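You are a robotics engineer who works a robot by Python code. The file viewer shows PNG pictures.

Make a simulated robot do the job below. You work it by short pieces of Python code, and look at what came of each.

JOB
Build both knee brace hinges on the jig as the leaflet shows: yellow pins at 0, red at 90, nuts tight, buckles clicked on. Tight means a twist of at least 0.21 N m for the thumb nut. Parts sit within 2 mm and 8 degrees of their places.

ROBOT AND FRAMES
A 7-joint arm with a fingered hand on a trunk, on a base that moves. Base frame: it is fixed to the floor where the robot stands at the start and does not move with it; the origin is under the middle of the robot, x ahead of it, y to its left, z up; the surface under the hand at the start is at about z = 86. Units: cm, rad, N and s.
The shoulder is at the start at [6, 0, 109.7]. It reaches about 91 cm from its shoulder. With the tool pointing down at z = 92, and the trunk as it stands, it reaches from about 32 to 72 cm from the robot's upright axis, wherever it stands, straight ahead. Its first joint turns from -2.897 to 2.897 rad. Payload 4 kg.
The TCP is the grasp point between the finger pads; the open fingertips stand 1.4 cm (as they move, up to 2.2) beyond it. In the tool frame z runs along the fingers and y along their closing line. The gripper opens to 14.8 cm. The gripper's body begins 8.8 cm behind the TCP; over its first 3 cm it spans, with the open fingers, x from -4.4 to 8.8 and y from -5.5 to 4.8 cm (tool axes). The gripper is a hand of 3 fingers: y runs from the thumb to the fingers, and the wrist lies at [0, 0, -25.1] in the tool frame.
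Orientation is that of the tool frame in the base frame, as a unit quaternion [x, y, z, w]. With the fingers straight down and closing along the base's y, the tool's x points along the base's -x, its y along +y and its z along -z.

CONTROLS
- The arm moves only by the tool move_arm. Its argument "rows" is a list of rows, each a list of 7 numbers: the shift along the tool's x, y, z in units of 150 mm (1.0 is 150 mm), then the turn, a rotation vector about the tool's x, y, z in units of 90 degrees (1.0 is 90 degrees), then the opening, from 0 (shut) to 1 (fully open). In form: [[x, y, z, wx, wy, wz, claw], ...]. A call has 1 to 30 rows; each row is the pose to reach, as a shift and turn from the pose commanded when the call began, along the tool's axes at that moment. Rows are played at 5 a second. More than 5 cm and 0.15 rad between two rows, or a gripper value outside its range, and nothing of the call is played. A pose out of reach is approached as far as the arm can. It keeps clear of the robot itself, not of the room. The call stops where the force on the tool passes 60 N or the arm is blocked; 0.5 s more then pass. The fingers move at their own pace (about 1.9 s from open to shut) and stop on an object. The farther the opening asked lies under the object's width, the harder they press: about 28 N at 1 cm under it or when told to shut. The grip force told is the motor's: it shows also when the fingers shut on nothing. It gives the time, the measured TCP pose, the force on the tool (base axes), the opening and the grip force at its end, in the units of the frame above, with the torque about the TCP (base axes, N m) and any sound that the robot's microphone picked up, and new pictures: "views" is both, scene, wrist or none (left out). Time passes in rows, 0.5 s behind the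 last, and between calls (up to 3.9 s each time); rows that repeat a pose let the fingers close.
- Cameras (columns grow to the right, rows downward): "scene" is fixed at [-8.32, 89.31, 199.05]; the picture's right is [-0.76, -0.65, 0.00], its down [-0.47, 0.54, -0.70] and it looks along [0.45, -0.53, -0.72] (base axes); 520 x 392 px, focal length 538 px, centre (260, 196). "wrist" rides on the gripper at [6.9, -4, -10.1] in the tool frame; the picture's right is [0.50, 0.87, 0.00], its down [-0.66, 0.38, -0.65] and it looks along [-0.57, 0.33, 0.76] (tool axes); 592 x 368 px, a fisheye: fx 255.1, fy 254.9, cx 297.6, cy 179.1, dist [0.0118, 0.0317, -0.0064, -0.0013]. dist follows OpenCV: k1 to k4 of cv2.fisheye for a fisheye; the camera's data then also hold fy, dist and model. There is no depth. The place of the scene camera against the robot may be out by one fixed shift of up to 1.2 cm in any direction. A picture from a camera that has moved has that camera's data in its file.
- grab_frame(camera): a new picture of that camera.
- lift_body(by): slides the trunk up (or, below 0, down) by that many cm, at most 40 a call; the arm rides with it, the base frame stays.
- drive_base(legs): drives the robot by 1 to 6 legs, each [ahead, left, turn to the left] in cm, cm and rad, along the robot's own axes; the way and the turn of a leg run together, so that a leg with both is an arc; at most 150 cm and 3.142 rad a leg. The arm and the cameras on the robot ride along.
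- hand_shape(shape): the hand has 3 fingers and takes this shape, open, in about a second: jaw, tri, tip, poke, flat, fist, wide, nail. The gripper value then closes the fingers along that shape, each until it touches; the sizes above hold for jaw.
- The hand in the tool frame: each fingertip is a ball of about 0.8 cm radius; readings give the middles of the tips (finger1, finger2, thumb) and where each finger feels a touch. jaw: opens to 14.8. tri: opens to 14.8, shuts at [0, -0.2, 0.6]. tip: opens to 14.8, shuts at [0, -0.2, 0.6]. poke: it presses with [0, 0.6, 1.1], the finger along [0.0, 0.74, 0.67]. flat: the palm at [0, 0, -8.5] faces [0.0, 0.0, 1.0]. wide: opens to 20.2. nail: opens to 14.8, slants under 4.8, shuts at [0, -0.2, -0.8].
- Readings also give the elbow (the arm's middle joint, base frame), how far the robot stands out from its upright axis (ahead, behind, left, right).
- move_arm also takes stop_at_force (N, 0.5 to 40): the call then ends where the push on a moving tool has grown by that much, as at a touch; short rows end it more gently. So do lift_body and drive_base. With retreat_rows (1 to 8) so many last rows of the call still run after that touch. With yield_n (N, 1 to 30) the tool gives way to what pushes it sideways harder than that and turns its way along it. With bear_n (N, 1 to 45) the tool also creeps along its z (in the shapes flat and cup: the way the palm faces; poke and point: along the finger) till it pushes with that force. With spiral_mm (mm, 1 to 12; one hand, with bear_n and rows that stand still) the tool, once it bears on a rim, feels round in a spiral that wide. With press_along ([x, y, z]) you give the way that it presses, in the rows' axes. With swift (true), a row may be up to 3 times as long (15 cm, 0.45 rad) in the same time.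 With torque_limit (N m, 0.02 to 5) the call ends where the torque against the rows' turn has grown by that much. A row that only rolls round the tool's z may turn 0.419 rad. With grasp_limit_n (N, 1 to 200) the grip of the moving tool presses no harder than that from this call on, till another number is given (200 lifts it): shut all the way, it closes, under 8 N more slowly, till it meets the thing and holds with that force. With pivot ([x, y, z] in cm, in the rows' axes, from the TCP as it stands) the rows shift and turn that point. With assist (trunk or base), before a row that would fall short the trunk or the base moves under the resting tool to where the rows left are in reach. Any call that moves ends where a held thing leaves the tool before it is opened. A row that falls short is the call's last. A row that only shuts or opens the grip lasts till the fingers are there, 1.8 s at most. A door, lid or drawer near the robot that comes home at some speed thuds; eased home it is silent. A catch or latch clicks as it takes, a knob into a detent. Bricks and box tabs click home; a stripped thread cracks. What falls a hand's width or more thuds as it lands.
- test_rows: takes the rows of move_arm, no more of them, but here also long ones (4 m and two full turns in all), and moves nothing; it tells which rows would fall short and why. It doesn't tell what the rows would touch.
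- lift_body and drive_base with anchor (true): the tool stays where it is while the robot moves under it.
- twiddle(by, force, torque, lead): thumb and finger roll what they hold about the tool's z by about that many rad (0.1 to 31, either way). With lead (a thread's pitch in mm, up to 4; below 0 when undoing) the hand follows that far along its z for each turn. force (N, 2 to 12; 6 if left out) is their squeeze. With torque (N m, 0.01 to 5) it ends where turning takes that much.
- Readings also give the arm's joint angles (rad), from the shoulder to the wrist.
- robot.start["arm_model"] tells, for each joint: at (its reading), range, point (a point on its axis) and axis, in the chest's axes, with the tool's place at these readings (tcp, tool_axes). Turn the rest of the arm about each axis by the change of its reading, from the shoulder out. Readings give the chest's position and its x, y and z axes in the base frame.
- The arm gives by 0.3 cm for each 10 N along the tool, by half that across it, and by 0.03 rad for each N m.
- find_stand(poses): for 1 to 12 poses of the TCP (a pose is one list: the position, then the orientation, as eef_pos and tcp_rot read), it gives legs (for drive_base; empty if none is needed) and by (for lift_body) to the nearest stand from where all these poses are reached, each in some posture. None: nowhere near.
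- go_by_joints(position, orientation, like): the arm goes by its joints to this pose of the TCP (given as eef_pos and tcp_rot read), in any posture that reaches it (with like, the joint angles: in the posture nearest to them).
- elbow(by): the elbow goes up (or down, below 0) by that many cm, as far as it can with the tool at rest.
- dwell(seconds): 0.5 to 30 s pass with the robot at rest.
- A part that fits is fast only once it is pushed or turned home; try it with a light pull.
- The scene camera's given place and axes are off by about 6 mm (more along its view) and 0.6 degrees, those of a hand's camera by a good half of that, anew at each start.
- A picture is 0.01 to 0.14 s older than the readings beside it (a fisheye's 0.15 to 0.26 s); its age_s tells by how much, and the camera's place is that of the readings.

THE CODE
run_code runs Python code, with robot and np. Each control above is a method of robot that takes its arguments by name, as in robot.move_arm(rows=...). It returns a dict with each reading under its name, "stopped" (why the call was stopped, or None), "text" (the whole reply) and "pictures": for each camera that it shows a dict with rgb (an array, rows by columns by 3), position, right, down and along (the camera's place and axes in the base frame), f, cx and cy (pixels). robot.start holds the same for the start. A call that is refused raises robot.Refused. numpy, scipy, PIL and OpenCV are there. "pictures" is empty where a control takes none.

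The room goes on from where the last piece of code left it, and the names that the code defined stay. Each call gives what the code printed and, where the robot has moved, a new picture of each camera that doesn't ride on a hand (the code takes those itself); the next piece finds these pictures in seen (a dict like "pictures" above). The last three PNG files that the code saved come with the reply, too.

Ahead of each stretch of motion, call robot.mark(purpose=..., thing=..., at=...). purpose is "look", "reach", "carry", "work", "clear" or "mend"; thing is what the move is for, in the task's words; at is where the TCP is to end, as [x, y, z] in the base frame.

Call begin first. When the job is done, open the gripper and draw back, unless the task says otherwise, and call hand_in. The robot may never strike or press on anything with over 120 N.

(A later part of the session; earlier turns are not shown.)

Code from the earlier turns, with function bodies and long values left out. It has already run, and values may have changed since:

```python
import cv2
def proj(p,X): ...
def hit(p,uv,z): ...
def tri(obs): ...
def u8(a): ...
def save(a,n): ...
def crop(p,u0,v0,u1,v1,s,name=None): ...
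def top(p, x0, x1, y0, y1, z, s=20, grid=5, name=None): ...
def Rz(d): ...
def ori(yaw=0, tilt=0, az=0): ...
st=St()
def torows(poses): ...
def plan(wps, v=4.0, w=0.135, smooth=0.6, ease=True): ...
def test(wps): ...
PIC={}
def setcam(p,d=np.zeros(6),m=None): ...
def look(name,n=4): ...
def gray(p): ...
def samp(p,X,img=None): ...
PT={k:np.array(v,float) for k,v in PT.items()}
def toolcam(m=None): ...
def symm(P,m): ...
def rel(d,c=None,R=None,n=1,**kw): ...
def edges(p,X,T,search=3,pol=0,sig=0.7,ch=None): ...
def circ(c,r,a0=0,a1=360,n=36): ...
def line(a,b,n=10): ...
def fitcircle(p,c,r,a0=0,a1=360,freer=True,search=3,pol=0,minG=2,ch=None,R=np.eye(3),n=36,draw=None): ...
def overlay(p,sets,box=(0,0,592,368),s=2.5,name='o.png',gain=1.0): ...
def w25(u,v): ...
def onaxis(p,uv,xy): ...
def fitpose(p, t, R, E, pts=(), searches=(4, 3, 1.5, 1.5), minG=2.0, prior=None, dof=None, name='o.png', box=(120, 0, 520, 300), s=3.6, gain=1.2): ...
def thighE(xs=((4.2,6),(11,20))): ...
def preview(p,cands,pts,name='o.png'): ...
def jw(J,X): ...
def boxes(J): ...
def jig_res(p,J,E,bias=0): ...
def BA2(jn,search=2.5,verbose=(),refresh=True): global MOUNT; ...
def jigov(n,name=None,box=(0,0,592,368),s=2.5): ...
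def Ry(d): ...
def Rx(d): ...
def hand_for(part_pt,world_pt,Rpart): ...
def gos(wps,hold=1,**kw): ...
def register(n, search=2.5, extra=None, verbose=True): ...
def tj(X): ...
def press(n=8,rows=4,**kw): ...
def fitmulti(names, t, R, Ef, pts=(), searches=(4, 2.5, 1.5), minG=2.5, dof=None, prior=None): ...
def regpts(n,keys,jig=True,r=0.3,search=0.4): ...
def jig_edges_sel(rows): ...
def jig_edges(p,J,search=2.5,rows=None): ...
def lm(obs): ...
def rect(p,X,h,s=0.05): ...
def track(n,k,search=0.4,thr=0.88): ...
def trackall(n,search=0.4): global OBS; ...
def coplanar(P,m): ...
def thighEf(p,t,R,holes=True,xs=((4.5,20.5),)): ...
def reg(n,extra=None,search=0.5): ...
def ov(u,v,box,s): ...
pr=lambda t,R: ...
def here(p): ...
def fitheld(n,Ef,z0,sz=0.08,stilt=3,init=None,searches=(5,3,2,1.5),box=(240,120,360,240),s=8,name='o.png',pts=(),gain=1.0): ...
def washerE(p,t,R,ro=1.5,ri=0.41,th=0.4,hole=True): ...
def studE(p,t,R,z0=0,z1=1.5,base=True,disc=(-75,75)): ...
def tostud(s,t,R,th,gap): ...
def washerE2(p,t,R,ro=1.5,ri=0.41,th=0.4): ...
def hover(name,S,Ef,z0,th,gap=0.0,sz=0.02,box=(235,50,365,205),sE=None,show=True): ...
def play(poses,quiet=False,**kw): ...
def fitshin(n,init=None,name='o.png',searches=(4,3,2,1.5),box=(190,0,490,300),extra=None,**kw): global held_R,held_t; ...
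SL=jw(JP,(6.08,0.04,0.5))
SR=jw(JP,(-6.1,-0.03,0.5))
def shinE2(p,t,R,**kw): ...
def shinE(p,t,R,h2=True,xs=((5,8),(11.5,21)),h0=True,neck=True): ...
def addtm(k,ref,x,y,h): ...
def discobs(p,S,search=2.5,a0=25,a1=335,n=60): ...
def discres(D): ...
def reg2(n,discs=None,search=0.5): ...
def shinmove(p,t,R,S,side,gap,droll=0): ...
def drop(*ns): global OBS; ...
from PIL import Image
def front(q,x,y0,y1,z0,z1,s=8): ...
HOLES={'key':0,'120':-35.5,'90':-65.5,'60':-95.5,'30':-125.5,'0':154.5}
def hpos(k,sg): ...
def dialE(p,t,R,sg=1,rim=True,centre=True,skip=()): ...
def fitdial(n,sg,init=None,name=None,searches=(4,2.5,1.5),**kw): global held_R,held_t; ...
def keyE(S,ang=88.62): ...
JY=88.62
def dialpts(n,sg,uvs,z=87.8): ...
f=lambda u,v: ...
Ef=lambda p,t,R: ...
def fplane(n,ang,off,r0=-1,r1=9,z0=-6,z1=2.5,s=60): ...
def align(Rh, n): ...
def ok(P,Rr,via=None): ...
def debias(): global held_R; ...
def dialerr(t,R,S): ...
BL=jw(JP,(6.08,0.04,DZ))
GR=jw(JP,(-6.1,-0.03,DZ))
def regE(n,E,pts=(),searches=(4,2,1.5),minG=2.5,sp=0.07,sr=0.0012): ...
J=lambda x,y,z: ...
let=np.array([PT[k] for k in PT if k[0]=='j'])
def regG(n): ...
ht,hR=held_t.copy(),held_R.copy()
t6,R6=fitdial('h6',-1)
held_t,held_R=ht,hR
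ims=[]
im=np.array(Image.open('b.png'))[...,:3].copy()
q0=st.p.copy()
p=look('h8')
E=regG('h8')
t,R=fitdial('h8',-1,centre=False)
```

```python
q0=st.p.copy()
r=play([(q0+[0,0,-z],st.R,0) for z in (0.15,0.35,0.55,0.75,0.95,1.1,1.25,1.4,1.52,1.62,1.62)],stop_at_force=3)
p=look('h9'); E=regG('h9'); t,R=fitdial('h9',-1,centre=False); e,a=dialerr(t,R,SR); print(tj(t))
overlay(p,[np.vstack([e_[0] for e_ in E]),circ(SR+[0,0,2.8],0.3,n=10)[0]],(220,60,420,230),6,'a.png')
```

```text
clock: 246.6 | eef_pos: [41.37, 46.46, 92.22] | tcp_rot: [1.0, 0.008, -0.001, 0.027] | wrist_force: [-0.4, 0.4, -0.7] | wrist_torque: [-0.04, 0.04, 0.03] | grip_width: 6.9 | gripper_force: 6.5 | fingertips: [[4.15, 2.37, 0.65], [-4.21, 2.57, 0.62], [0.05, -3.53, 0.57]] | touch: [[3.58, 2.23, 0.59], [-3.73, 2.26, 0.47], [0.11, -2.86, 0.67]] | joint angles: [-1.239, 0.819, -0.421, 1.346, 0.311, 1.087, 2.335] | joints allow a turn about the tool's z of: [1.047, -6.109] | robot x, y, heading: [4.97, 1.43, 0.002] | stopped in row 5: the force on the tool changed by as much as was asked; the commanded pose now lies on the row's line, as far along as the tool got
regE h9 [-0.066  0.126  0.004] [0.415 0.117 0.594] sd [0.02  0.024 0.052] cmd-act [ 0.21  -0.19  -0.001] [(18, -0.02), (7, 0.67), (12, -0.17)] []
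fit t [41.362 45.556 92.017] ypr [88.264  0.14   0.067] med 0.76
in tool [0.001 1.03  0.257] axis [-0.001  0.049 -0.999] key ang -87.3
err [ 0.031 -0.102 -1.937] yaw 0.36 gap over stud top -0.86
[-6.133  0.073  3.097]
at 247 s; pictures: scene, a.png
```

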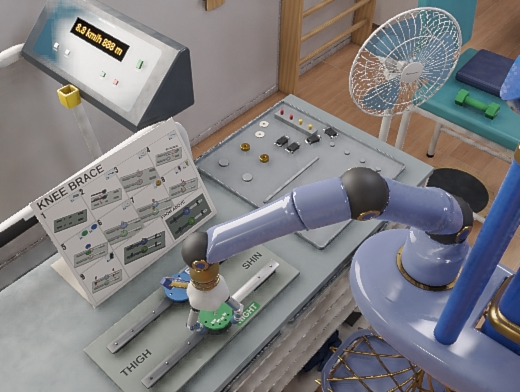

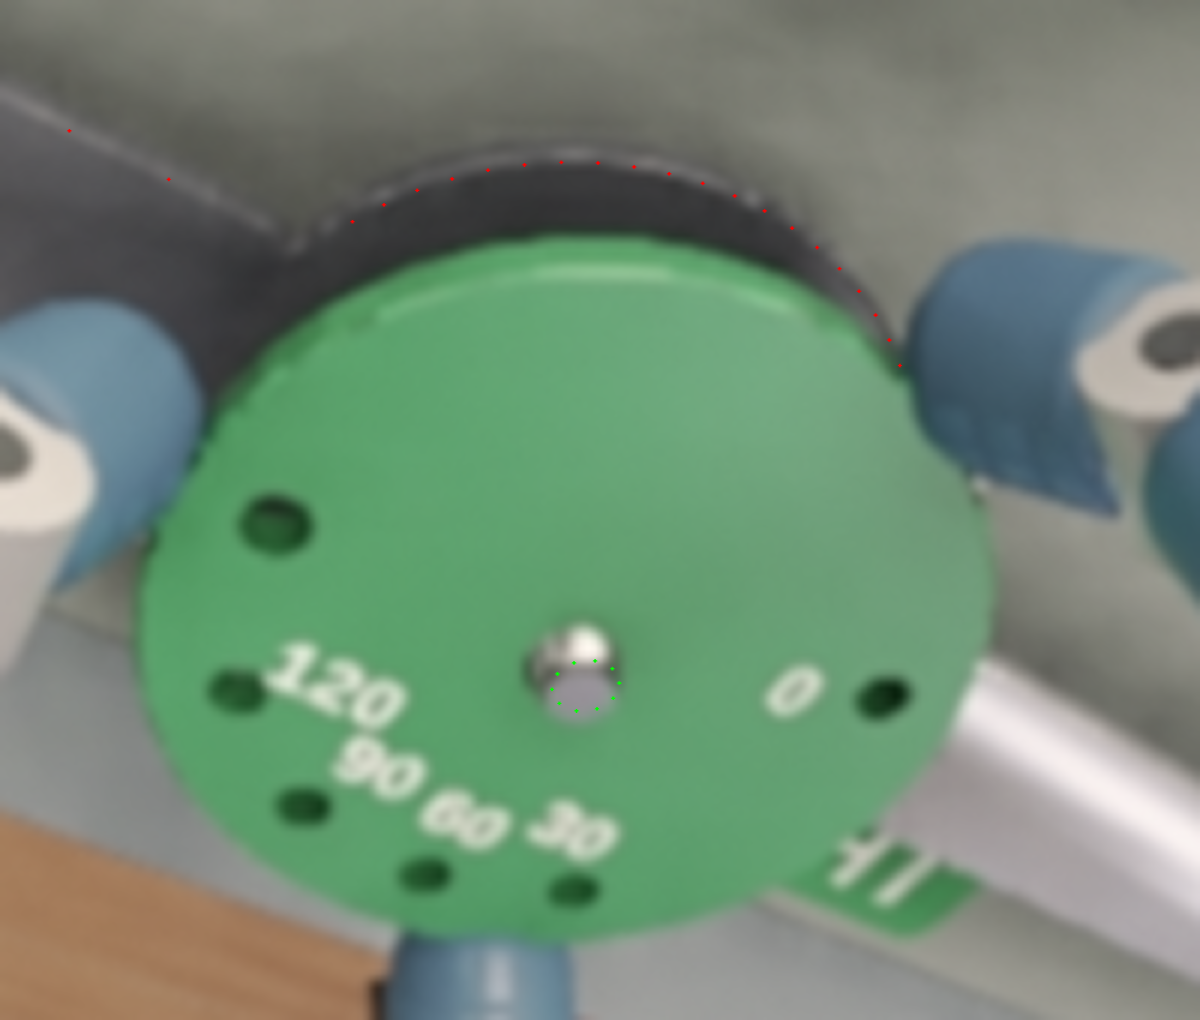

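```python
q0=st.p+[0.03,-0.07,0]
r=play([(q0+[0,0,-z],st.R,0) for z in (0,0.1,0.25,0.4,0.55,0.7,0.85,1.0,1.12,1.12)],stop_at_force=3)
p=look('h10'); E=regG('h10'); t,R=fitdial('h10',-1,centre=False); e,a=dialerr(t,R,SR); print(tj(t))
overlay(p,[np.vstack([e_[0] for e_ in E]),circ(SR+[0,0,2.8],0.3,n=10)[0]],(220,60,420,230),6,'a.png')
```

```text
clock: 248.8 | eef_pos: [41.47, 46.35, 91.2] | tcp_rot: [1.0, 0.008, 0.0, 0.027] | wrist_force: [0.5, -0.1, 1.7] | wrist_torque: [-0.02, -0.01, -0.03] | grip_width: 6.9 | gripper_force: 6.1 | fingertips: [[4.2, 2.61, 0.55], [-4.21, 2.57, 0.62], [0.05, -3.53, 0.57]] | touch: [[3.62, 2.39, 0.64], [-3.66, 2.31, 0.47], [0.09, -2.92, 0.68]] | joint angles: [-1.236, 0.831, -0.417, 1.36, 0.316, 1.063, 2.332] | joints allow a turn about the tool's z of: [1.047, -6.109] | robot x, y, heading: [4.97, 1.44, 0.002]
regE h10 [-0.116  0.14  -0.011] [0.114 0.031 0.11 ] sd [0.023 0.021 0.056] cmd-act [ 0.272 -0.15  -0.077] [(14, -0.0), (3, 0.58), (12, -0.13)] []
fit t [41.29  45.415 90.957] ypr [88.288  0.354 -0.503] med 0.74
in tool [-0.039  1.059  0.276] axis [-0.011  0.046 -0.999] key ang -87.38
err [ 0.097  0.042 -0.876] yaw 0.33 gap over stud top -1.92
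[-6.202 -0.07   2.036]
at 249 s; pictures: scene, a.png
```

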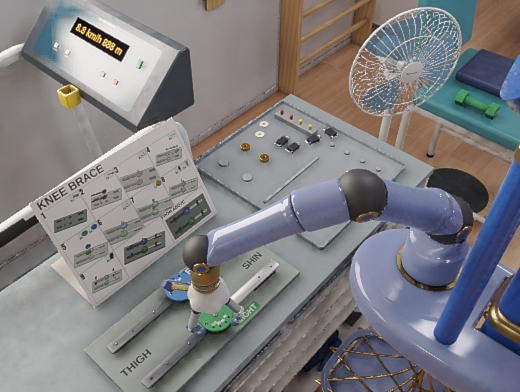

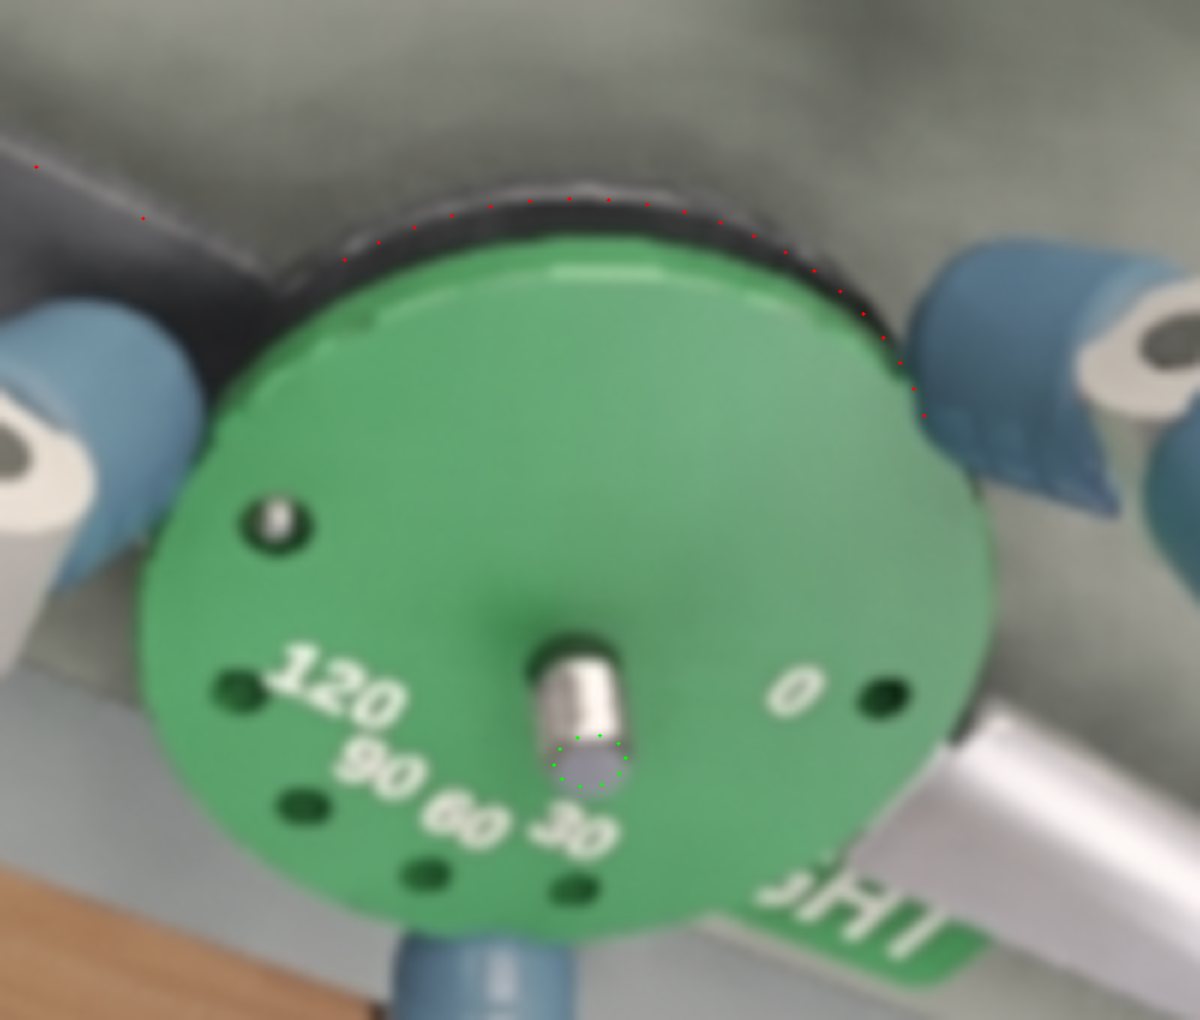

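```python
robot.mark(purpose='clear',thing='green dial',at=[45,41,98])
r=play([(st.p,st.R,0.61)]*3)
q0=st.p.copy()
r=gos([(q0+[0,0,3],None,0.62,1.5),(np.array([45.5,41.5,98.]),ori(-160),0.62)],hold=1)
p=look('h11'); crop(p,0,0,592,368,2.2,'a.png')
top(PIC['A'],56,87,-35,3,87.0,s=30,grid=2,name='b.png');
```

```text
clock: 250.5 | eef_pos: [41.47, 46.33, 91.16] | tcp_rot: [1.0, 0.008, -0.002, 0.025] | wrist_force: [-0.4, 1.0, 0.4] | mean force: [-0.05, 0.1, 0.9] | wrist_torque: [0.04, -0.03, -0.01] | grip_width: 9.21 | gripper_force: 0.0 | fingertips: [[4.69, 2.75, 0.64], [-4.58, 2.78, 0.64], [0.04, -5.31, 0.55]] | touch: [-, -, [0.23, -5.79, 1.36]] | joint angles: [-1.236, 0.831, -0.415, 1.361, 0.316, 1.061, 2.33] | joints allow a turn about the tool's z of: [1.047, -6.109] | robot x, y, heading: [4.96, 1.43, 0.002]
clock: 252.3 | eef_pos: [45.28, 41.32, 97.99] | tcp_rot: [0.985, 0.173, 0.001, -0.001] | wrist_force: [-0.4, 0.1, 0.1] | wrist_torque: [0.0, -0.01, -0.01] | grip_width: 9.18 | gripper_force: 0.2 | fingertips: [[4.69, 2.75, 0.64], [-4.58, 2.78, 0.64], [-0.04, -5.34, 0.55]] | joint angles: [-1.1, 0.646, -0.368, 1.442, 0.244, 1.096, 1.911] | joints allow a turn about the tool's z of: [1.571, -5.76] | robot x, y, heading: [4.96, 1.44, 0.002]
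at 252 s; pictures: scene, a.png, b.png
```

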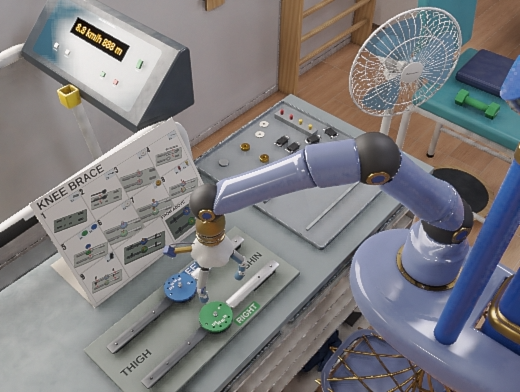

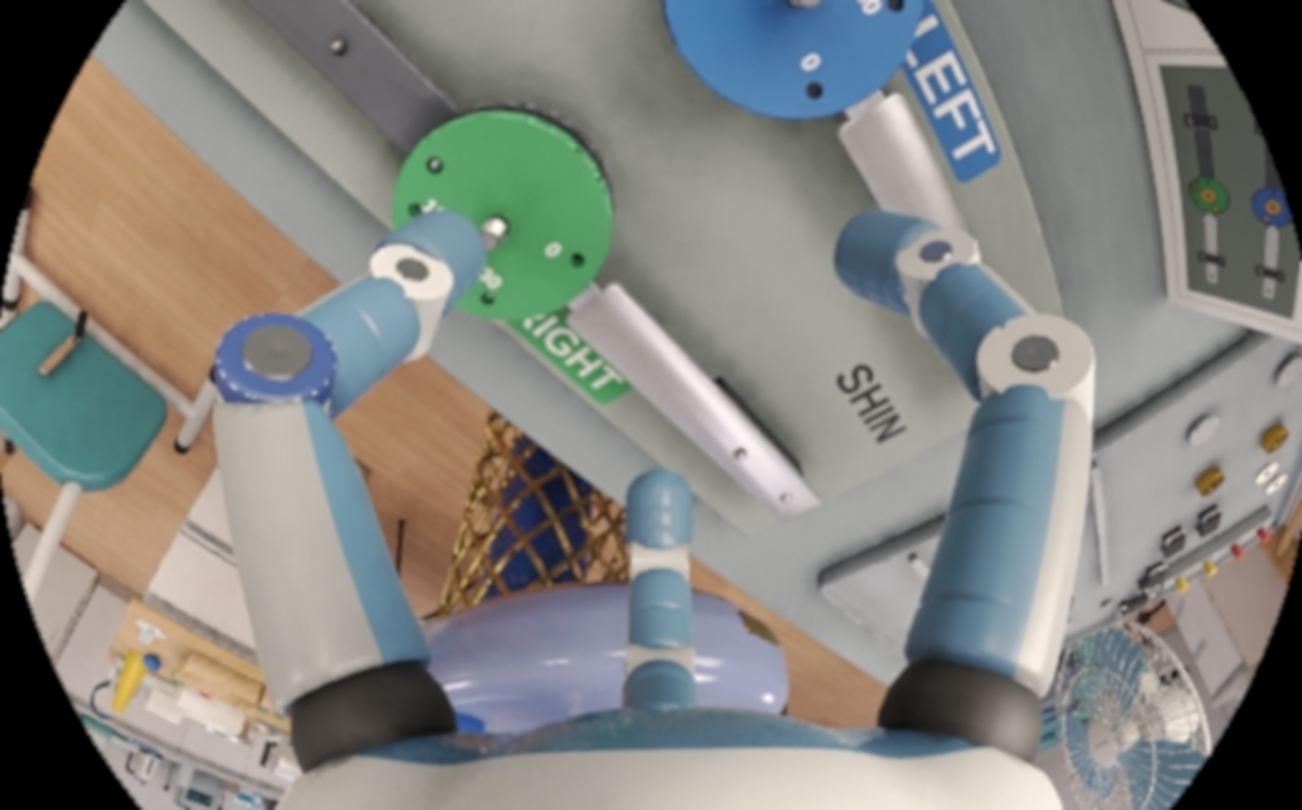

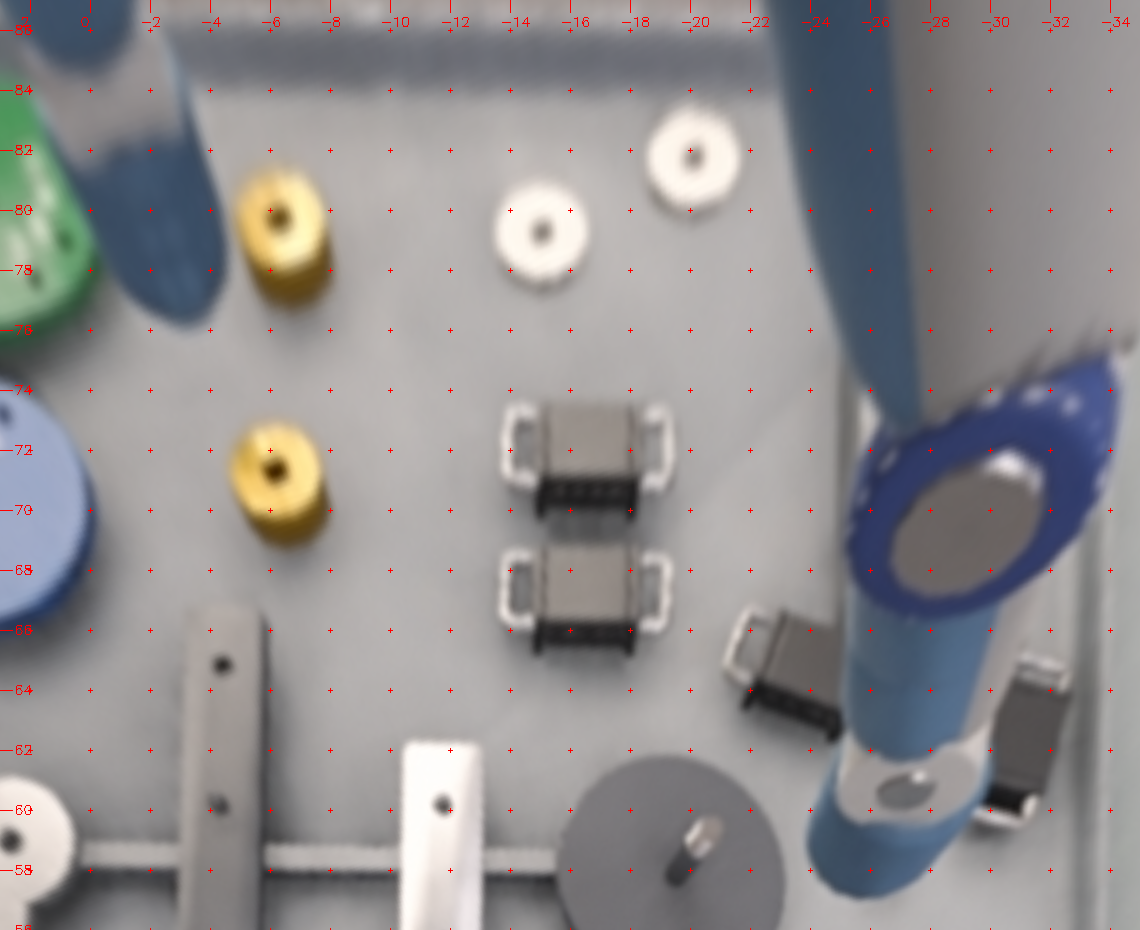

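```python
reg('h11')
tg,Rg_=fitmulti(['h11'],GR,Rz(JY),lambda p,t,R:dialE(p,t,R,-1,centre=False,rim=False,skip=('90','60','key'))+[circ((0,0,0),3.875,150,215,14)+(0,0.3),circ((0,0,0),3.875,0,40,10)+(0,0.3),circ((0,0,0),3.875,215,360,24)+(0,0.8)],searches=(3,2,1.5)); print(tj(tg))
overlay(p,[np.vstack([circ(GR,3.875,n=48)[0],circ(BL,3.875,n=48)[0]]+[[GR+Rz(JY)@hpos(k,-1)] for k in HOLES]+[[BL+Rz(JY)@hpos(k,1)] for k in HOLES]),np.vstack([circ(SR+[0,0,2.8],0.3,n=8)[0],circ(SL+[0,0,2.8],0.3,n=8)[0],let])],(160,0,470,190),4.2,'a.png')
for n,q in PIC.items():
    uv=proj(q,np.array([[68.5,-26.5,89],[80.5,-26.5,89]]))
    if (uv[:,0]>10).all() and (uv[:,0]<580).all() and (uv[:,1]>5).all() and (uv[:,1]<340).all(): print(n,np.round(q['position'],1),np.round(uv.ravel()).astype(int))
```

```text
reg h11 0 [-0.113  0.08  -0.074] [-1.284  0.392  1.131] sd [0.02  0.024 0.03 ] med 0.42 cmd-act [0.355 0.069 0.012]
{'jS': 0.15, 'jN': 0.2, 'jHI': 0.22, 'jFT': 0.15, 'jEF': 0.12, 'jl1': 0.22, 'jm1': 0.17, 'jl2': 0.14, 'jm2': 0.17, 'jl3': 0.1, 'jm3': 0.26, 'jl4': 0.1, 'jm4': 0.38, 'jr2': 0.13, 'jr3': 0.38, 'jr4': 0.19, 'js0': 0.14, 'js1': 0.18, 'js2': 0.16, 'js3': 0.15}
fit t [41.505 45.398 90.888] ypr [88.602  0.115  3.389] med 0.37
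[-5.987 -0.082  1.967]
W0 [ 20.2 -24.8 121.1] [179 225 172 250]
A [ 46.3 -14.7 110.1] [141 170 147 227]
B [ 46.3   1.3 110.1] [ 44 139  65 198]
C [ 38.8  31.9 109.3] [ 25 221  55 254]
a1 [ 45.5  -7.8 102.9] [ 34 174  56 233]
a5 [ 45.2  -7.7 103.3] [ 39 171  59 229]
b1 [ 43.7 -23.3 102.3] [144 239 139 280]
b2 [ 43.4 -23.   98.3] [131 273 132 305]
b3 [ 43.4 -23.   98.3] [131 272 131 304]
b4 [ 43.4 -23.   99.4] [134 263 133 297]
b5 [ 43.4 -23.2 103.6] [150 230 144 272]
b6 [ 42.5 -23.4  96.8] [131 292 133 318]
b7 [ 42.6 -23.4  96.8] [131 291 133 318]
b8 [ 42.5 -23.5  96.7] [132 293 134 319]
b9 [ 42.6 -23.5  98.1] [136 280 136 310]
b10 [ 42.8 -19.6  98.3] [118 271 128 305]
b11 [ 42.8 -19.8  97.8] [118 275 128 309]
b12 [ 42.5 -20.   96.8] [119 286 130 316]
b13 [ 42.4 -20.   98.3] [123 274 133 307]
c1 [ 45.9 -30.1 100.2] [211 271 190 305]
c2 [ 45.7 -30.5  96.9] [209 304 188 329]
e1 [ 42.5 -15.  100.7] [ 81 232  95 275]
e2 [ 42.4 -14.7  97.1] [ 62 260  83 297]
e3 [ 42.5 -14.7  97.1] [ 61 259  83 297]
e4 [ 42.5 -14.3 101. ] [ 76 227  91 271]
g1 [ 37.2  38.9 110.3] [209 316 245 327]
g19 [ 50.9  17.2 100.8] [149 309 203 331]
g20 [ 46.1  49.8 104. ] [121 315 157 330]
g21 [ 46.   49.8 103.6] [121 317 157 332]
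g22 [ 46.   49.7 103.6] [121 316 157 332]
g23 [ 46.2  49.6 103.4] [120 317 157 332]
g24 [ 46.1  49.7 102.7] [120 319 156 334]
g25 [ 46.   49.6 101.7] [118 323 155 338]
g26 [ 48.3  41.7 108.3] [168 312 207 326]
h1 [ 72.7   9.9 100.8] [131 287 214 310]
h2 [73.2 10.1 98.5] [123 301 208 324]
h3 [73.4 10.  98.5] [122 301 207 324]
h4 [73.  10.  99.2] [126 297 210 320]
h5 [75.8  9.3 99.7] [499 254 573 197]
h11 [ 50.3  47.7 108.4] [540 263 577 240]
at 252 s; pictures: a.png
```

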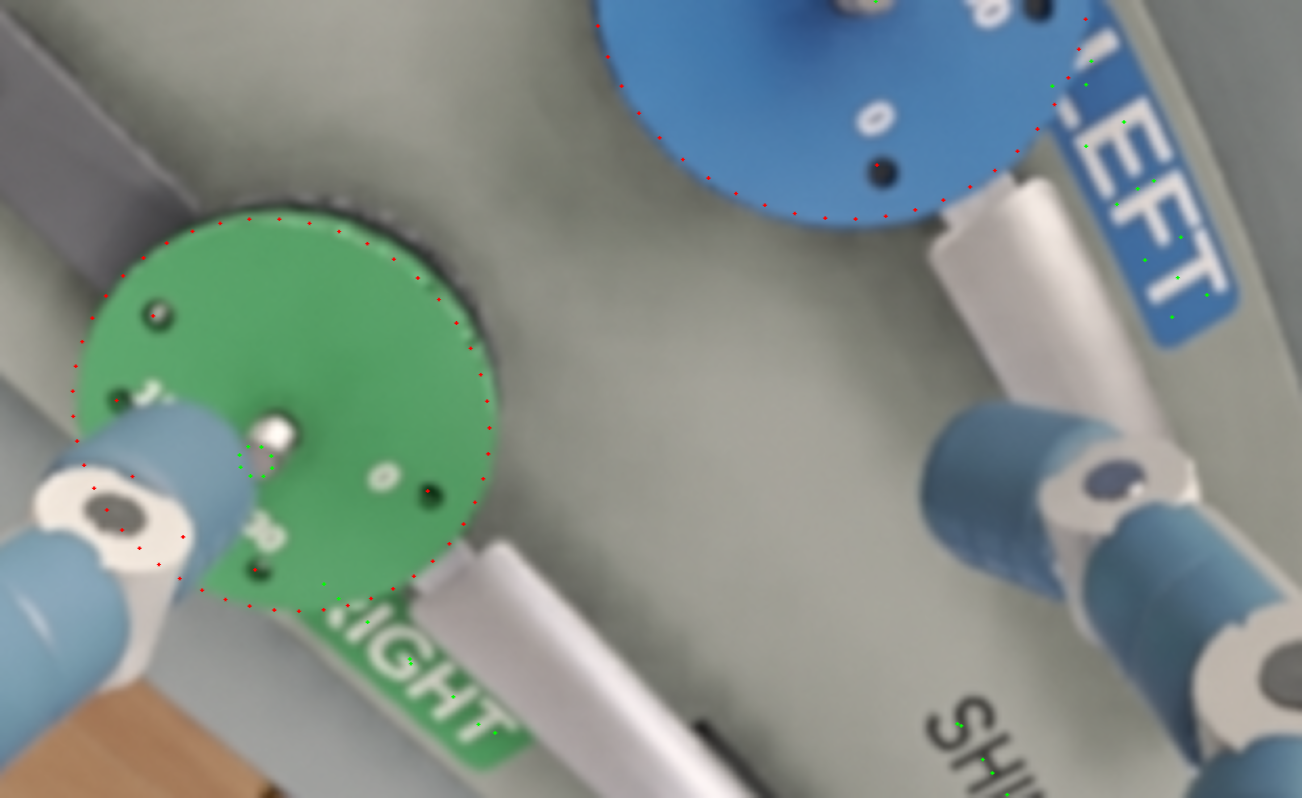

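```python
ims=[]
for n,(u,v) in [('h1',(172,295)),('B',(55,168)),('g13',(20,195)),('c1',(200,285)),('g1',(227,318)),('g26',(187,315))]:
    q=PIC[n]; u0=max(u-60,0); v0=v-45
    a_=u8(q['rgb'])[v0:v0+90,u0:u0+120]; a_=cv2.resize(a_,(600,450),interpolation=cv2.INTER_CUBIC); cv2.putText(a_,'%s %d %d'%(n,u0,v0),(5,20),0,0.6,(255,0,0),2); ims.append(a_)
save(np.vstack([np.hstack(ims[:2]),np.hstack(ims[2:4]),np.hstack(ims[4:])]),'a.png')
```

```text
at 252 s; pictures: a.png
```

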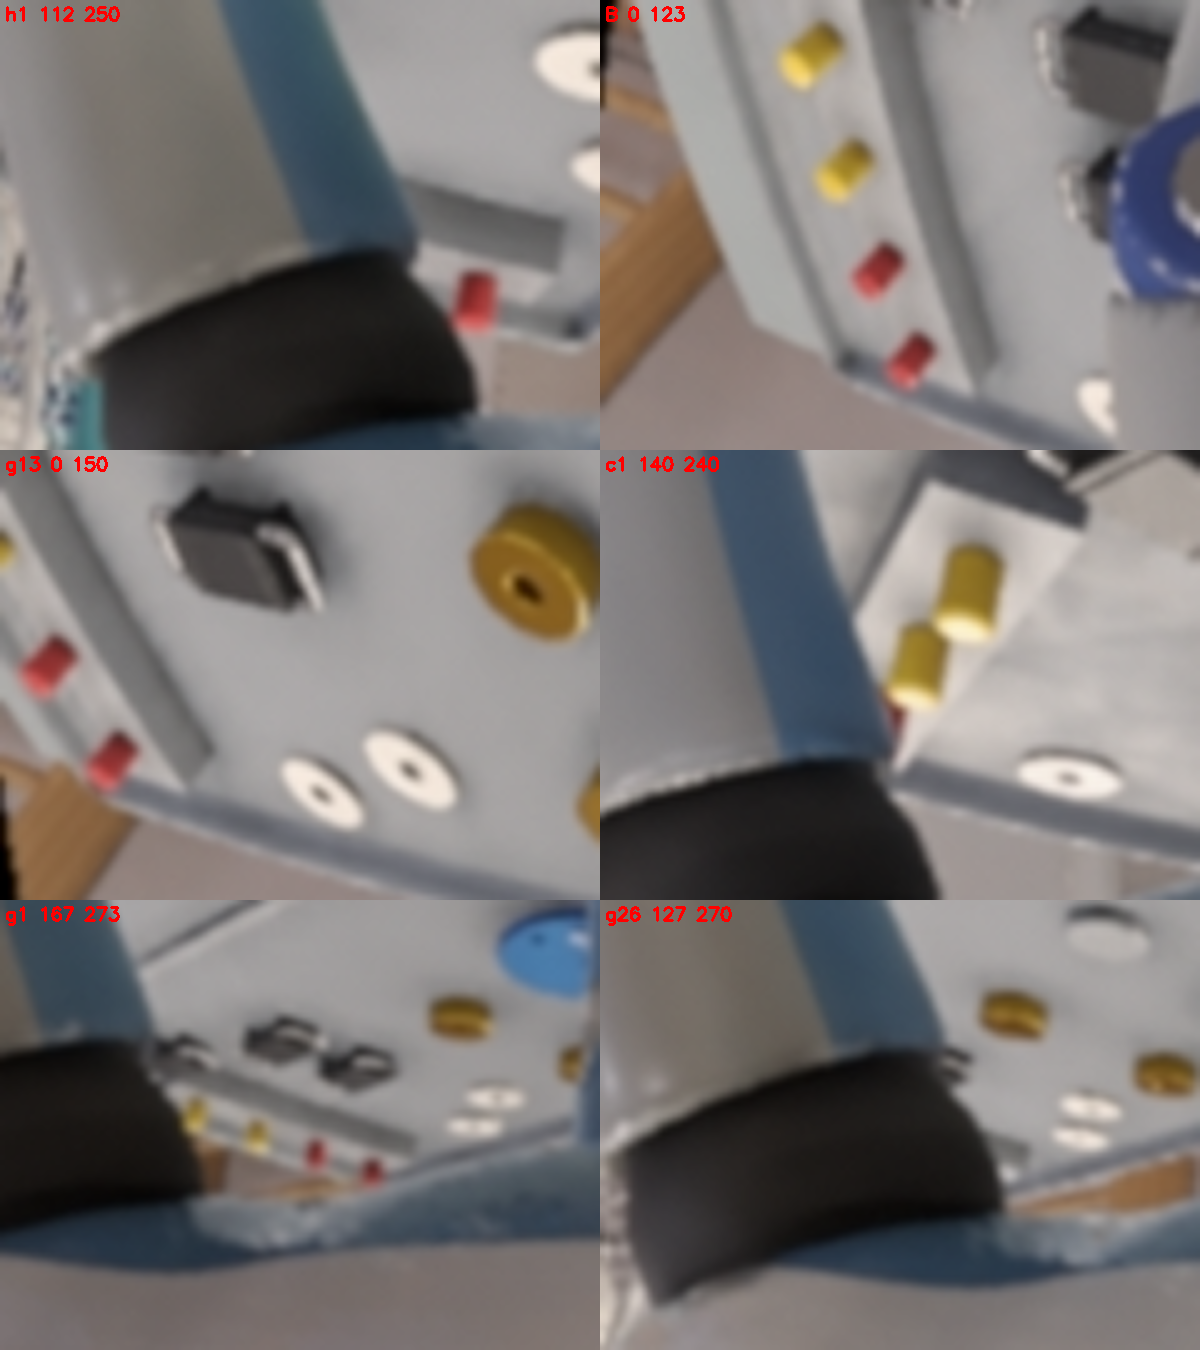

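```python
O={'h1':(112,250,0,0),'B':(0,123,600,0),'g13':(0,150,0,450),'c1':(140,240,600,450),'g1':(167,273,0,900)}
def ob(n,u,v): u0,v0,a,b=O[n]; return (PIC[n],np.array([u0+(u-a+0.5)/5-0.5,v0+(v-b+0.5)/5-0.5]))
for nm,L in dict(y1=[('B',798,70),('c1',967,626),('g1',194,1125)],y2=[('B',832,184),('c1',915,697),('g1',257,1146)],r1=[('B',868,283),('g13',38,682),('g1',315,1163)],r2=[('B',903,372),('g13',104,774),('h1',473,322),('g1',372,1179)],
    r2b=[('B',922,345),('g13',123,746),('h1',479,279)],y1b=[('B',827,38),('c1',974,558)],hfar=[('B',977,392),('g13',188,788),('h1',556,275),('c1',897,770)],hfarb=[('B',997,360),('g13',213,750),('h1',563,220)]).items():
    print(nm,tri([ob(*l) for l in L]))
print(hit(*ob('c1',931,482),88.5),hit(*ob('c1',1086,530),88.5))
```

```text
y1 (array([ 67.432, -26.395,  89.839]), [array([-0.49, -0.59]), array([ 0.33, -0.14]), array([0.35, 0.13])])
y2 (array([ 71.454, -26.493,  89.828]), [array([-0.27, -0.09]), array([ 0.31, -0.44]), array([0.14, 0.14])])
r1 (array([ 75.437, -26.54 ,  89.738]), [array([-0.01, -0.04]), array([-0.35, -0.81]), array([0.4 , 0.23])])
r2 (array([ 79.504, -26.659,  89.706]), [array([-0.19, -0.07]), array([-0.44, -0.23]), array([-0.14, -1.07]), array([0.39, 0.44])])
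r2b (array([ 79.541, -26.696,  88.512]), [array([-0.12,  0.28]), array([ 0.11, -0.26]), array([-0.05, -0.03])])
y1b (array([ 67.499, -26.545,  88.403]), [array([-0.02,  0.03]), array([ 0.03, -0.04])])
hfar (array([ 81.456, -25.166,  88.237]), [array([-0.37, -0.  ]), array([-0.23,  0.1 ]), array([ 0.25, -0.94]), array([0.07, 0.5 ])])
hfarb (array([ 81.48 , -25.251,  86.638]), [array([ 0.12, -0.3 ]), array([-0.05,  0.23]), array([0.04, 0.12])])
[ 65.201 -27.951  88.5  ] [ 65.091 -25.097  88.5  ]
at 252 s; pictures: none, as the robot has not moved
```

```python
PINS={'y1':np.array([67.45,-26.42,89.8]),'y2':np.array([71.45,-26.5,89.8]),'r1':np.array([75.45,-26.58,89.8]),'r2':np.array([79.5,-26.67,89.8])}
w3=PT['w3'].copy(); R3=ori(-45,12,-14)
robot.mark(purpose='reach',thing='washer',at=[w3[0],w3[1],88.5])
wps=[(np.array([60,14,98.]),ori(-100),0.3),(np.array([76.5,-12.5,94.]),R3,0.0),(np.array([w3[0]-0.3,w3[1]+0.05,91.0]),R3,0,1.3)]
test(wps)
r=gos(wps,hold=2)
p=look('i1'); overlay(p,[np.vstack([circ(PT['w3'],1.5,n=16)[0],circ(PT['w4'],1.5,n=16)[0]]),np.array(list(PINS.values())+[PT['n1'],PT['n2']])],(0,0,592,368),2.3,'a.png')
```

```text
21 every row is in reach
fingertips at the last pose, as now bent (base frame): [[77.9, -9.8, 89.9], [84.2, -16.3, 91.5], [75.4, -18.8, 89.8]]
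clock: 257.4 | eef_pos: [79.07, -14.87, 91.0] | tcp_rot: [0.379, 0.919, 0.017, 0.103] | wrist_force: [1.0, 1.0, -0.1] | mean force: [-0.19, -0.29, 0.17] | wrist_torque: [-0.02, 0.01, 0.01] | grip_width: 0.0 | gripper_force: 6.2 | fingertips: [[0.6, 0.31, 0.62], [-0.58, 0.36, 0.74], [0.06, -0.72, 0.46]] | joint angles: [0.241, 1.194, 0.021, 0.592, -0.019, 1.147, -1.018] | joints allow a turn about the tool's z of: [4.189, -2.094] | robot x, y, heading: [4.97, 1.44, 0.002]
at 257 s; pictures: scene, a.png
```

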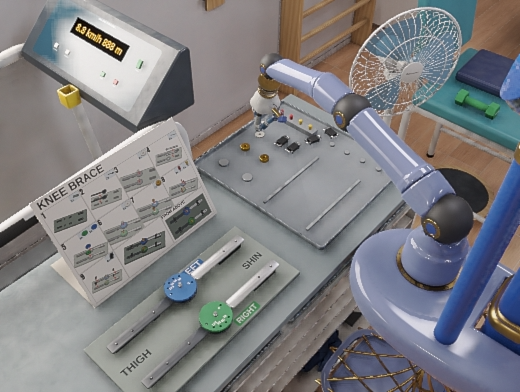

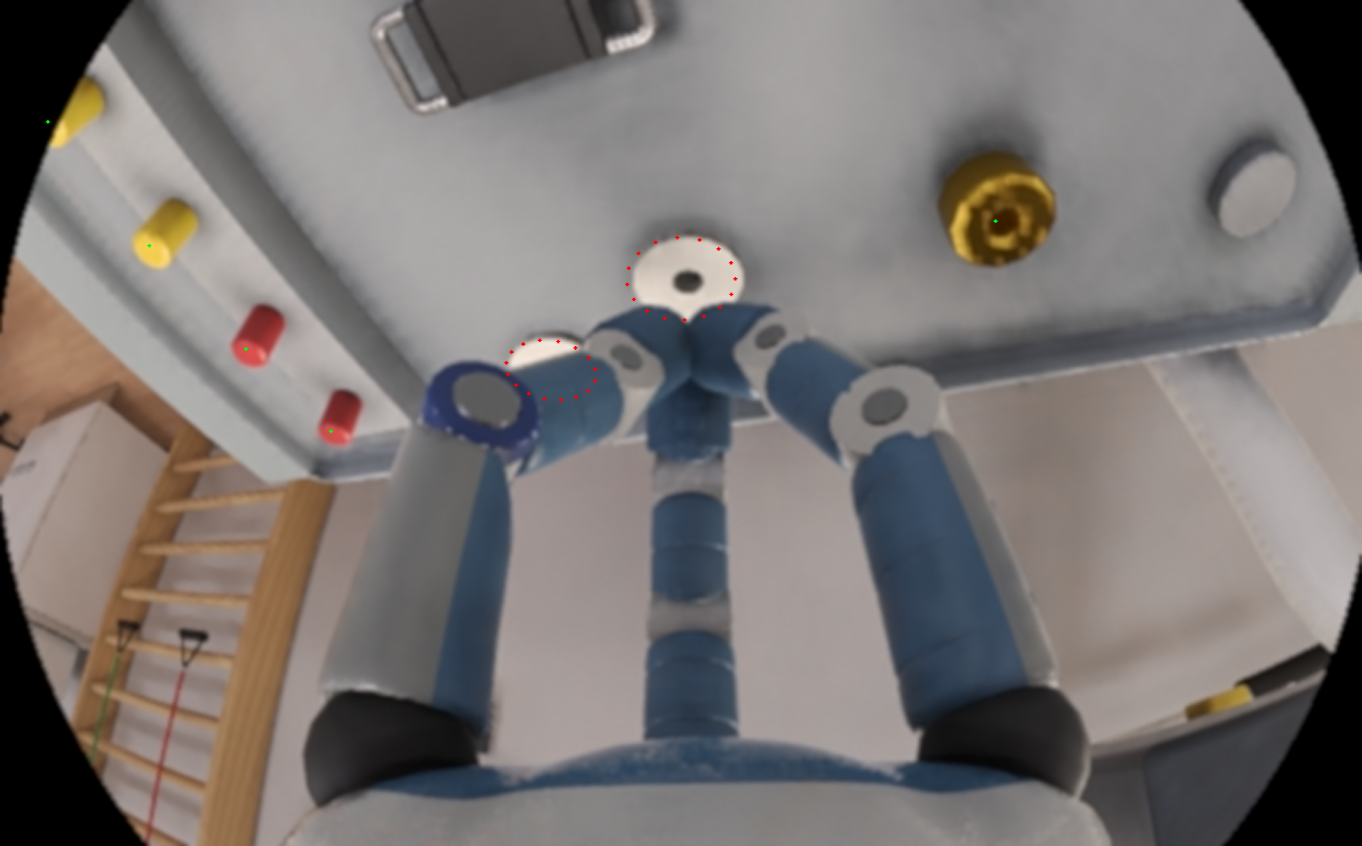

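```python
q0=st.p.copy(); q1=np.array([w3[0],w3[1]-0.05,88.2])
r=play([(q0+(q1-q0)*np.array([min(1,2*f),min(1,2*f),f]),st.R,0) for f in (0.2,0.45,0.65,0.78,0.86,0.93,1)],stop_at_force=2.5)
p=look('i2'); print(st.p)
def down(): return list(st.R.T@np.array([0,0,-1.]))
robot.mark(purpose='carry',thing='washer',at=[64,-8.5,88.5])
q0=st.p.copy(); dv=np.array([-3.6,3.6,0])
r=play([(q0+dv*f,st.R,0) for f in (0,0.06,0.18,0.34,0.5,0.66,0.82,0.94,1)],bear_n=4,press_along=down())
p=look('i3')
ims=[u8(PIC[n]['rgb'])[70:210,220:380] for n in('i2','i3')]; save(cv2.resize(np.hstack(ims),(1280,560),interpolation=cv2.INTER_CUBIC),'a.png')
```

```text
clock: 259.4 | eef_pos: [79.46, -15.14, 88.6] | tcp_rot: [0.379, 0.919, 0.017, 0.103] | wrist_force: [-0.8, -0.8, 0.8] | wrist_torque: [0.02, 0.0, 0.0] | grip_width: 0.0 | gripper_force: 6.0 | fingertips: [[0.6, 0.31, 0.62], [-0.58, 0.36, 0.74], [0.06, -0.72, 0.46]] | joint angles: [0.243, 1.25, 0.021, 0.552, -0.019, 1.129, -1.019] | joints allow a turn about the tool's z of: [4.189, -2.094] | robot x, y, heading: [4.97, 1.44, 0.002] | stopped in row 7: the force on the tool changed by as much as was asked; the commanded pose now lies on the row's line, as far along as the tool got
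[ 79.406 -15.095  88.6  ]
clock: 261.7 | eef_pos: [75.66, -11.45, 88.57] | tcp_rot: [0.378, 0.92, 0.017, 0.104] | wrist_force: [-0.1, 0.0, 2.4] | wrist_torque: [-0.02, 0.02, 0.0] | grip_width: 0.0 | gripper_force: 5.7 | fingertips: [[0.6, 0.31, 0.62], [-0.58, 0.36, 0.74], [0.06, -0.72, 0.46]] | joint angles: [0.201, 1.019, 0.016, 1.016, -0.026, 0.895, -0.967] | joints allow a turn about the tool's z of: [4.363, -2.269] | robot x, y, heading: [4.96, 1.44, 0.002]
at 262 s; pictures: scene, a.png
```

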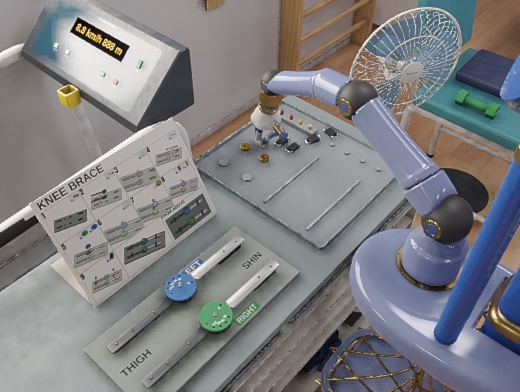

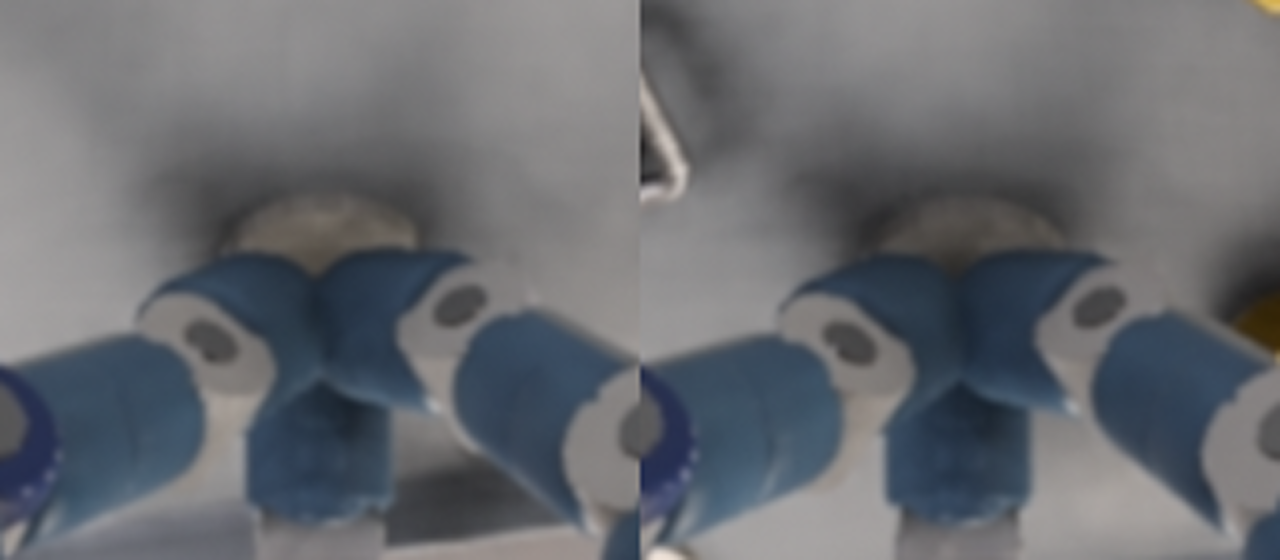

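```python
q0=st.p.copy(); z=q0[2]
ps=plan([(np.array([73,-10.8,z]),None,0,1.3),(np.array([68,-10.8,z]),None,0,1.3),(np.array([64.3,-8.8,z]),None,0,1.3)],smooth=0.7)
r=play(ps,bear_n=4,press_along=down())
p=look('i4')
w4=PT['w4'].copy(); R4=ori(-47,21,-17)
robot.mark(purpose='reach',thing='second washer',at=[w4[0],w4[1],88.5])
q0=st.p.copy()
wps=[(q0+[0,0,2.2],None,0,1.5),(np.array([78,-17.5,92.]),R4,0),(np.array([w4[0]-0.35,w4[1]+0.1,90.6]),R4,0,1.5)]
test(wps)
r=gos(wps,hold=1)
p=look('i5'); overlay(p,[np.vstack([circ(PT['w4'],1.5,n=16)[0]]),np.array(list(PINS.values())+[PT['n1'],PT['n2']])],(0,0,592,368),2.3,'a.png')
save(cv2.resize(u8(PIC['i4']['rgb'])[70:210,220:380],(640,560),interpolation=cv2.INTER_CUBIC),'b.png')
```

```text
clock: 264.4 | eef_pos: [64.46, -8.75, 88.56] | tcp_rot: [0.378, 0.92, 0.017, 0.104] | wrist_force: [0.4, 0.3, 3.0] | wrist_torque: [-0.03, 0.01, -0.01] | grip_width: 0.0 | gripper_force: 5.9 | fingertips: [[0.6, 0.31, 0.62], [-0.58, 0.36, 0.74], [0.06, -0.72, 0.46]] | joint angles: [0.195, 0.686, 0.016, 1.679, -0.037, 0.567, -0.944] | joints allow a turn about the tool's z of: [4.712, -2.793] | robot x, y, heading: [4.96, 1.44, 0.002]
11 every row is in reach
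fingertips at the last pose, as now bent (base frame): [[81.7, -19.6, 89.7], [82.4, -20.4, 90.1], [81.3, -20.7, 89.8]]
clock: 267.0 | eef_pos: [81.61, -19.95, 90.52] | tcp_rot: [0.391, 0.902, 0.023, 0.181] | wrist_force: [-0.2, -0.5, -0.4] | wrist_torque: [-0.02, 0.0, -0.03] | grip_width: 0.0 | gripper_force: 6.0 | fingertips: [[0.6, 0.31, 0.62], [-0.58, 0.36, 0.74], [0.06, -0.72, 0.46]] | joint angles: [0.304, 1.213, 0.03, 0.602, -0.031, 0.96, -1.035] | joints allow a turn about the tool's z of: [4.189, -2.094] | robot x, y, heading: [4.96, 1.44, 0.002]
at 267 s; pictures: scene, a.png, b.png
```

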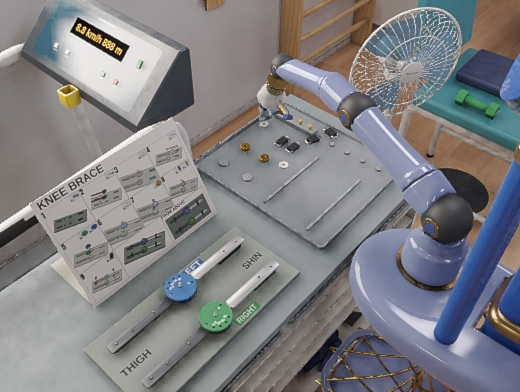

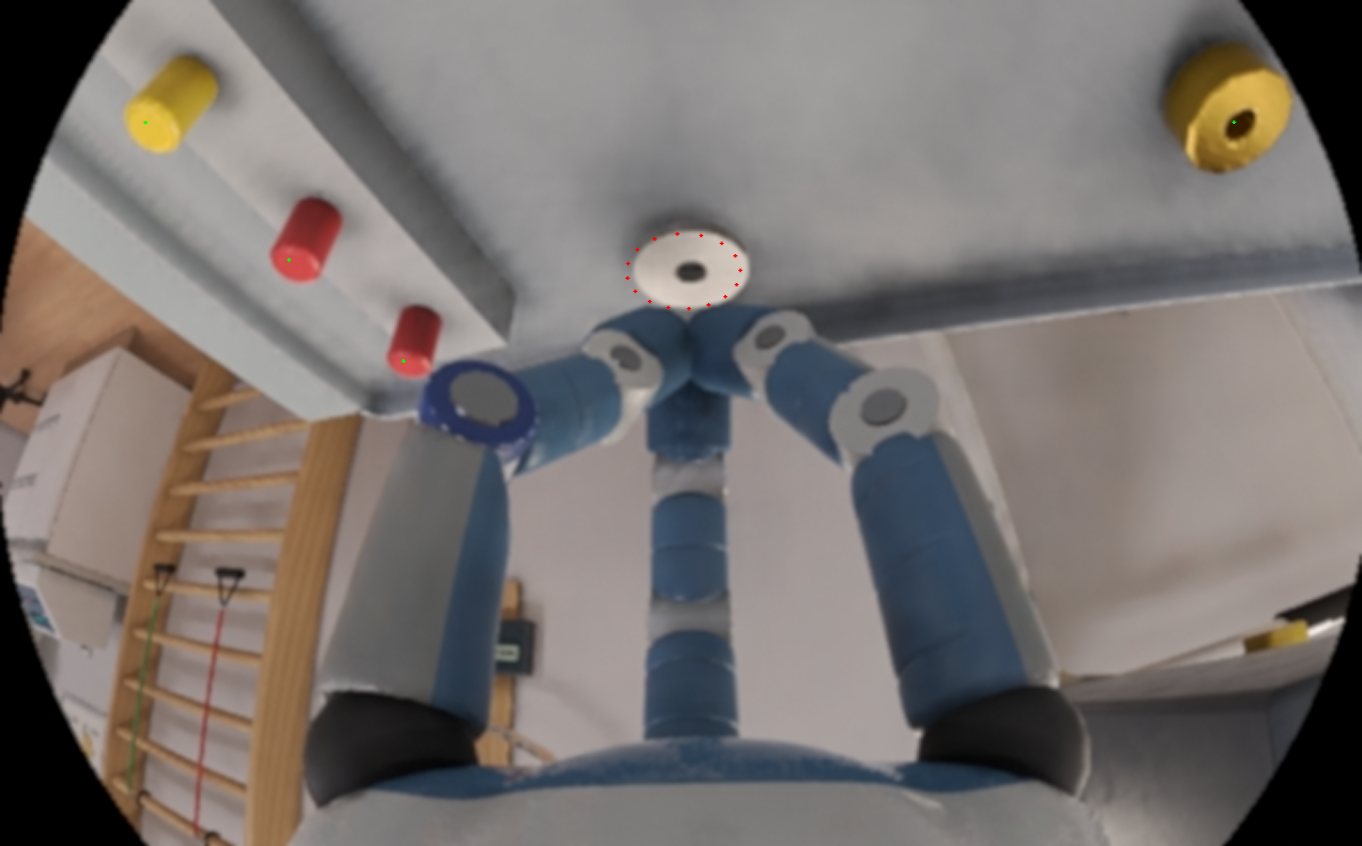

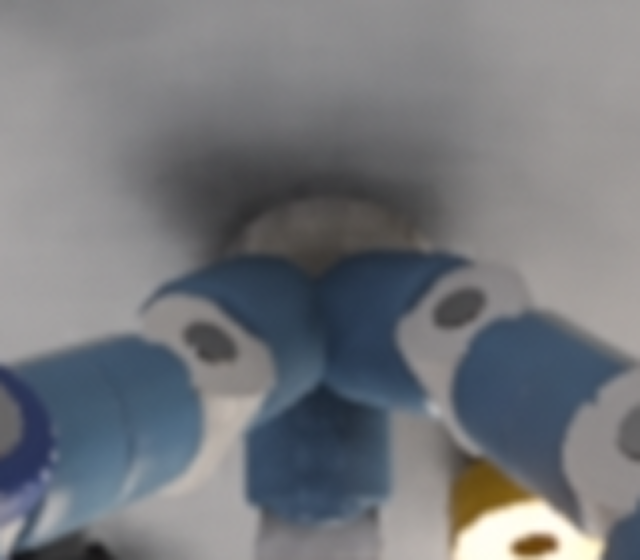

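```python
q0=st.p.copy(); q1=np.array([w4[0]-0.05,w4[1]+0.1,88.2])
r=play([(q0+(q1-q0)*np.array([min(1,2*f),min(1,2*f),f]),st.R,0) for f in (0.25,0.5,0.68,0.78,0.86,0.93,1)],stop_at_force=2.5)
robot.mark(purpose='carry',thing='second washer',at=[74.3,-9.5,88.5])
q0=st.p.copy(); z=q0[2]
ps=[(q0,st.R,0)]+plan([(np.array([77.2,-13.8,z]),ori(-50,11,-15),0,1.1),(np.array([74.3,-9.5,z]),ori(-52,3,-12),0,1.1)],smooth=0.7)
print(robot.test_rows(rows=torows(ps))['text'])
r=play(ps,bear_n=4,press_along=down())
p=look('i6'); crop(p,0,0,592,368,2.3,'a.png');
```

```text
clock: 268.9 | eef_pos: [81.89, -20.05, 88.73] | tcp_rot: [0.392, 0.901, 0.022, 0.182] | wrist_force: [0.7, 0.2, 1.5] | wrist_torque: [-0.03, -0.01, 0.03] | grip_width: 0.0 | gripper_force: 6.3 | fingertips: [[0.6, 0.31, 0.62], [-0.58, 0.36, 0.74], [0.06, -0.72, 0.46]] | joint angles: [0.304, 1.26, 0.03, 0.567, -0.033, 0.946, -1.035] | joints allow a turn about the tool's z of: [4.189, -2.094] | robot x, y, heading: [4.97, 1.44, 0.002] | stopped in row 6: the force on the tool changed by as much as was asked; the commanded pose now lies on the row's line, as far along as the tool got
every row is in reach
fingertips at the last pose, as now bent (base frame): [[74.2, -8.9, 87.9], [74.9, -9.9, 87.9], [73.7, -10.0, 88.0]]
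clock: 272.2 | eef_pos: [74.13, -9.6, 88.61] | tcp_rot: [0.438, 0.899, 0.006, 0.027] | wrist_force: [-0.1, 1.0, 0.6] | wrist_torque: [0.01, 0.02, 0.01] | grip_width: 0.0 | gripper_force: 6.2 | fingertips: [[0.6, 0.31, 0.62], [-0.58, 0.36, 0.74], [0.06, -0.72, 0.46]] | joint angles: [0.176, 1.098, 0.016, 0.845, -0.019, 1.143, -0.829] | joints allow a turn about the tool's z of: [4.189, -2.443] | robot x, y, heading: [4.96, 1.44, 0.002]
at 272 s; pictures: scene, a.png
```

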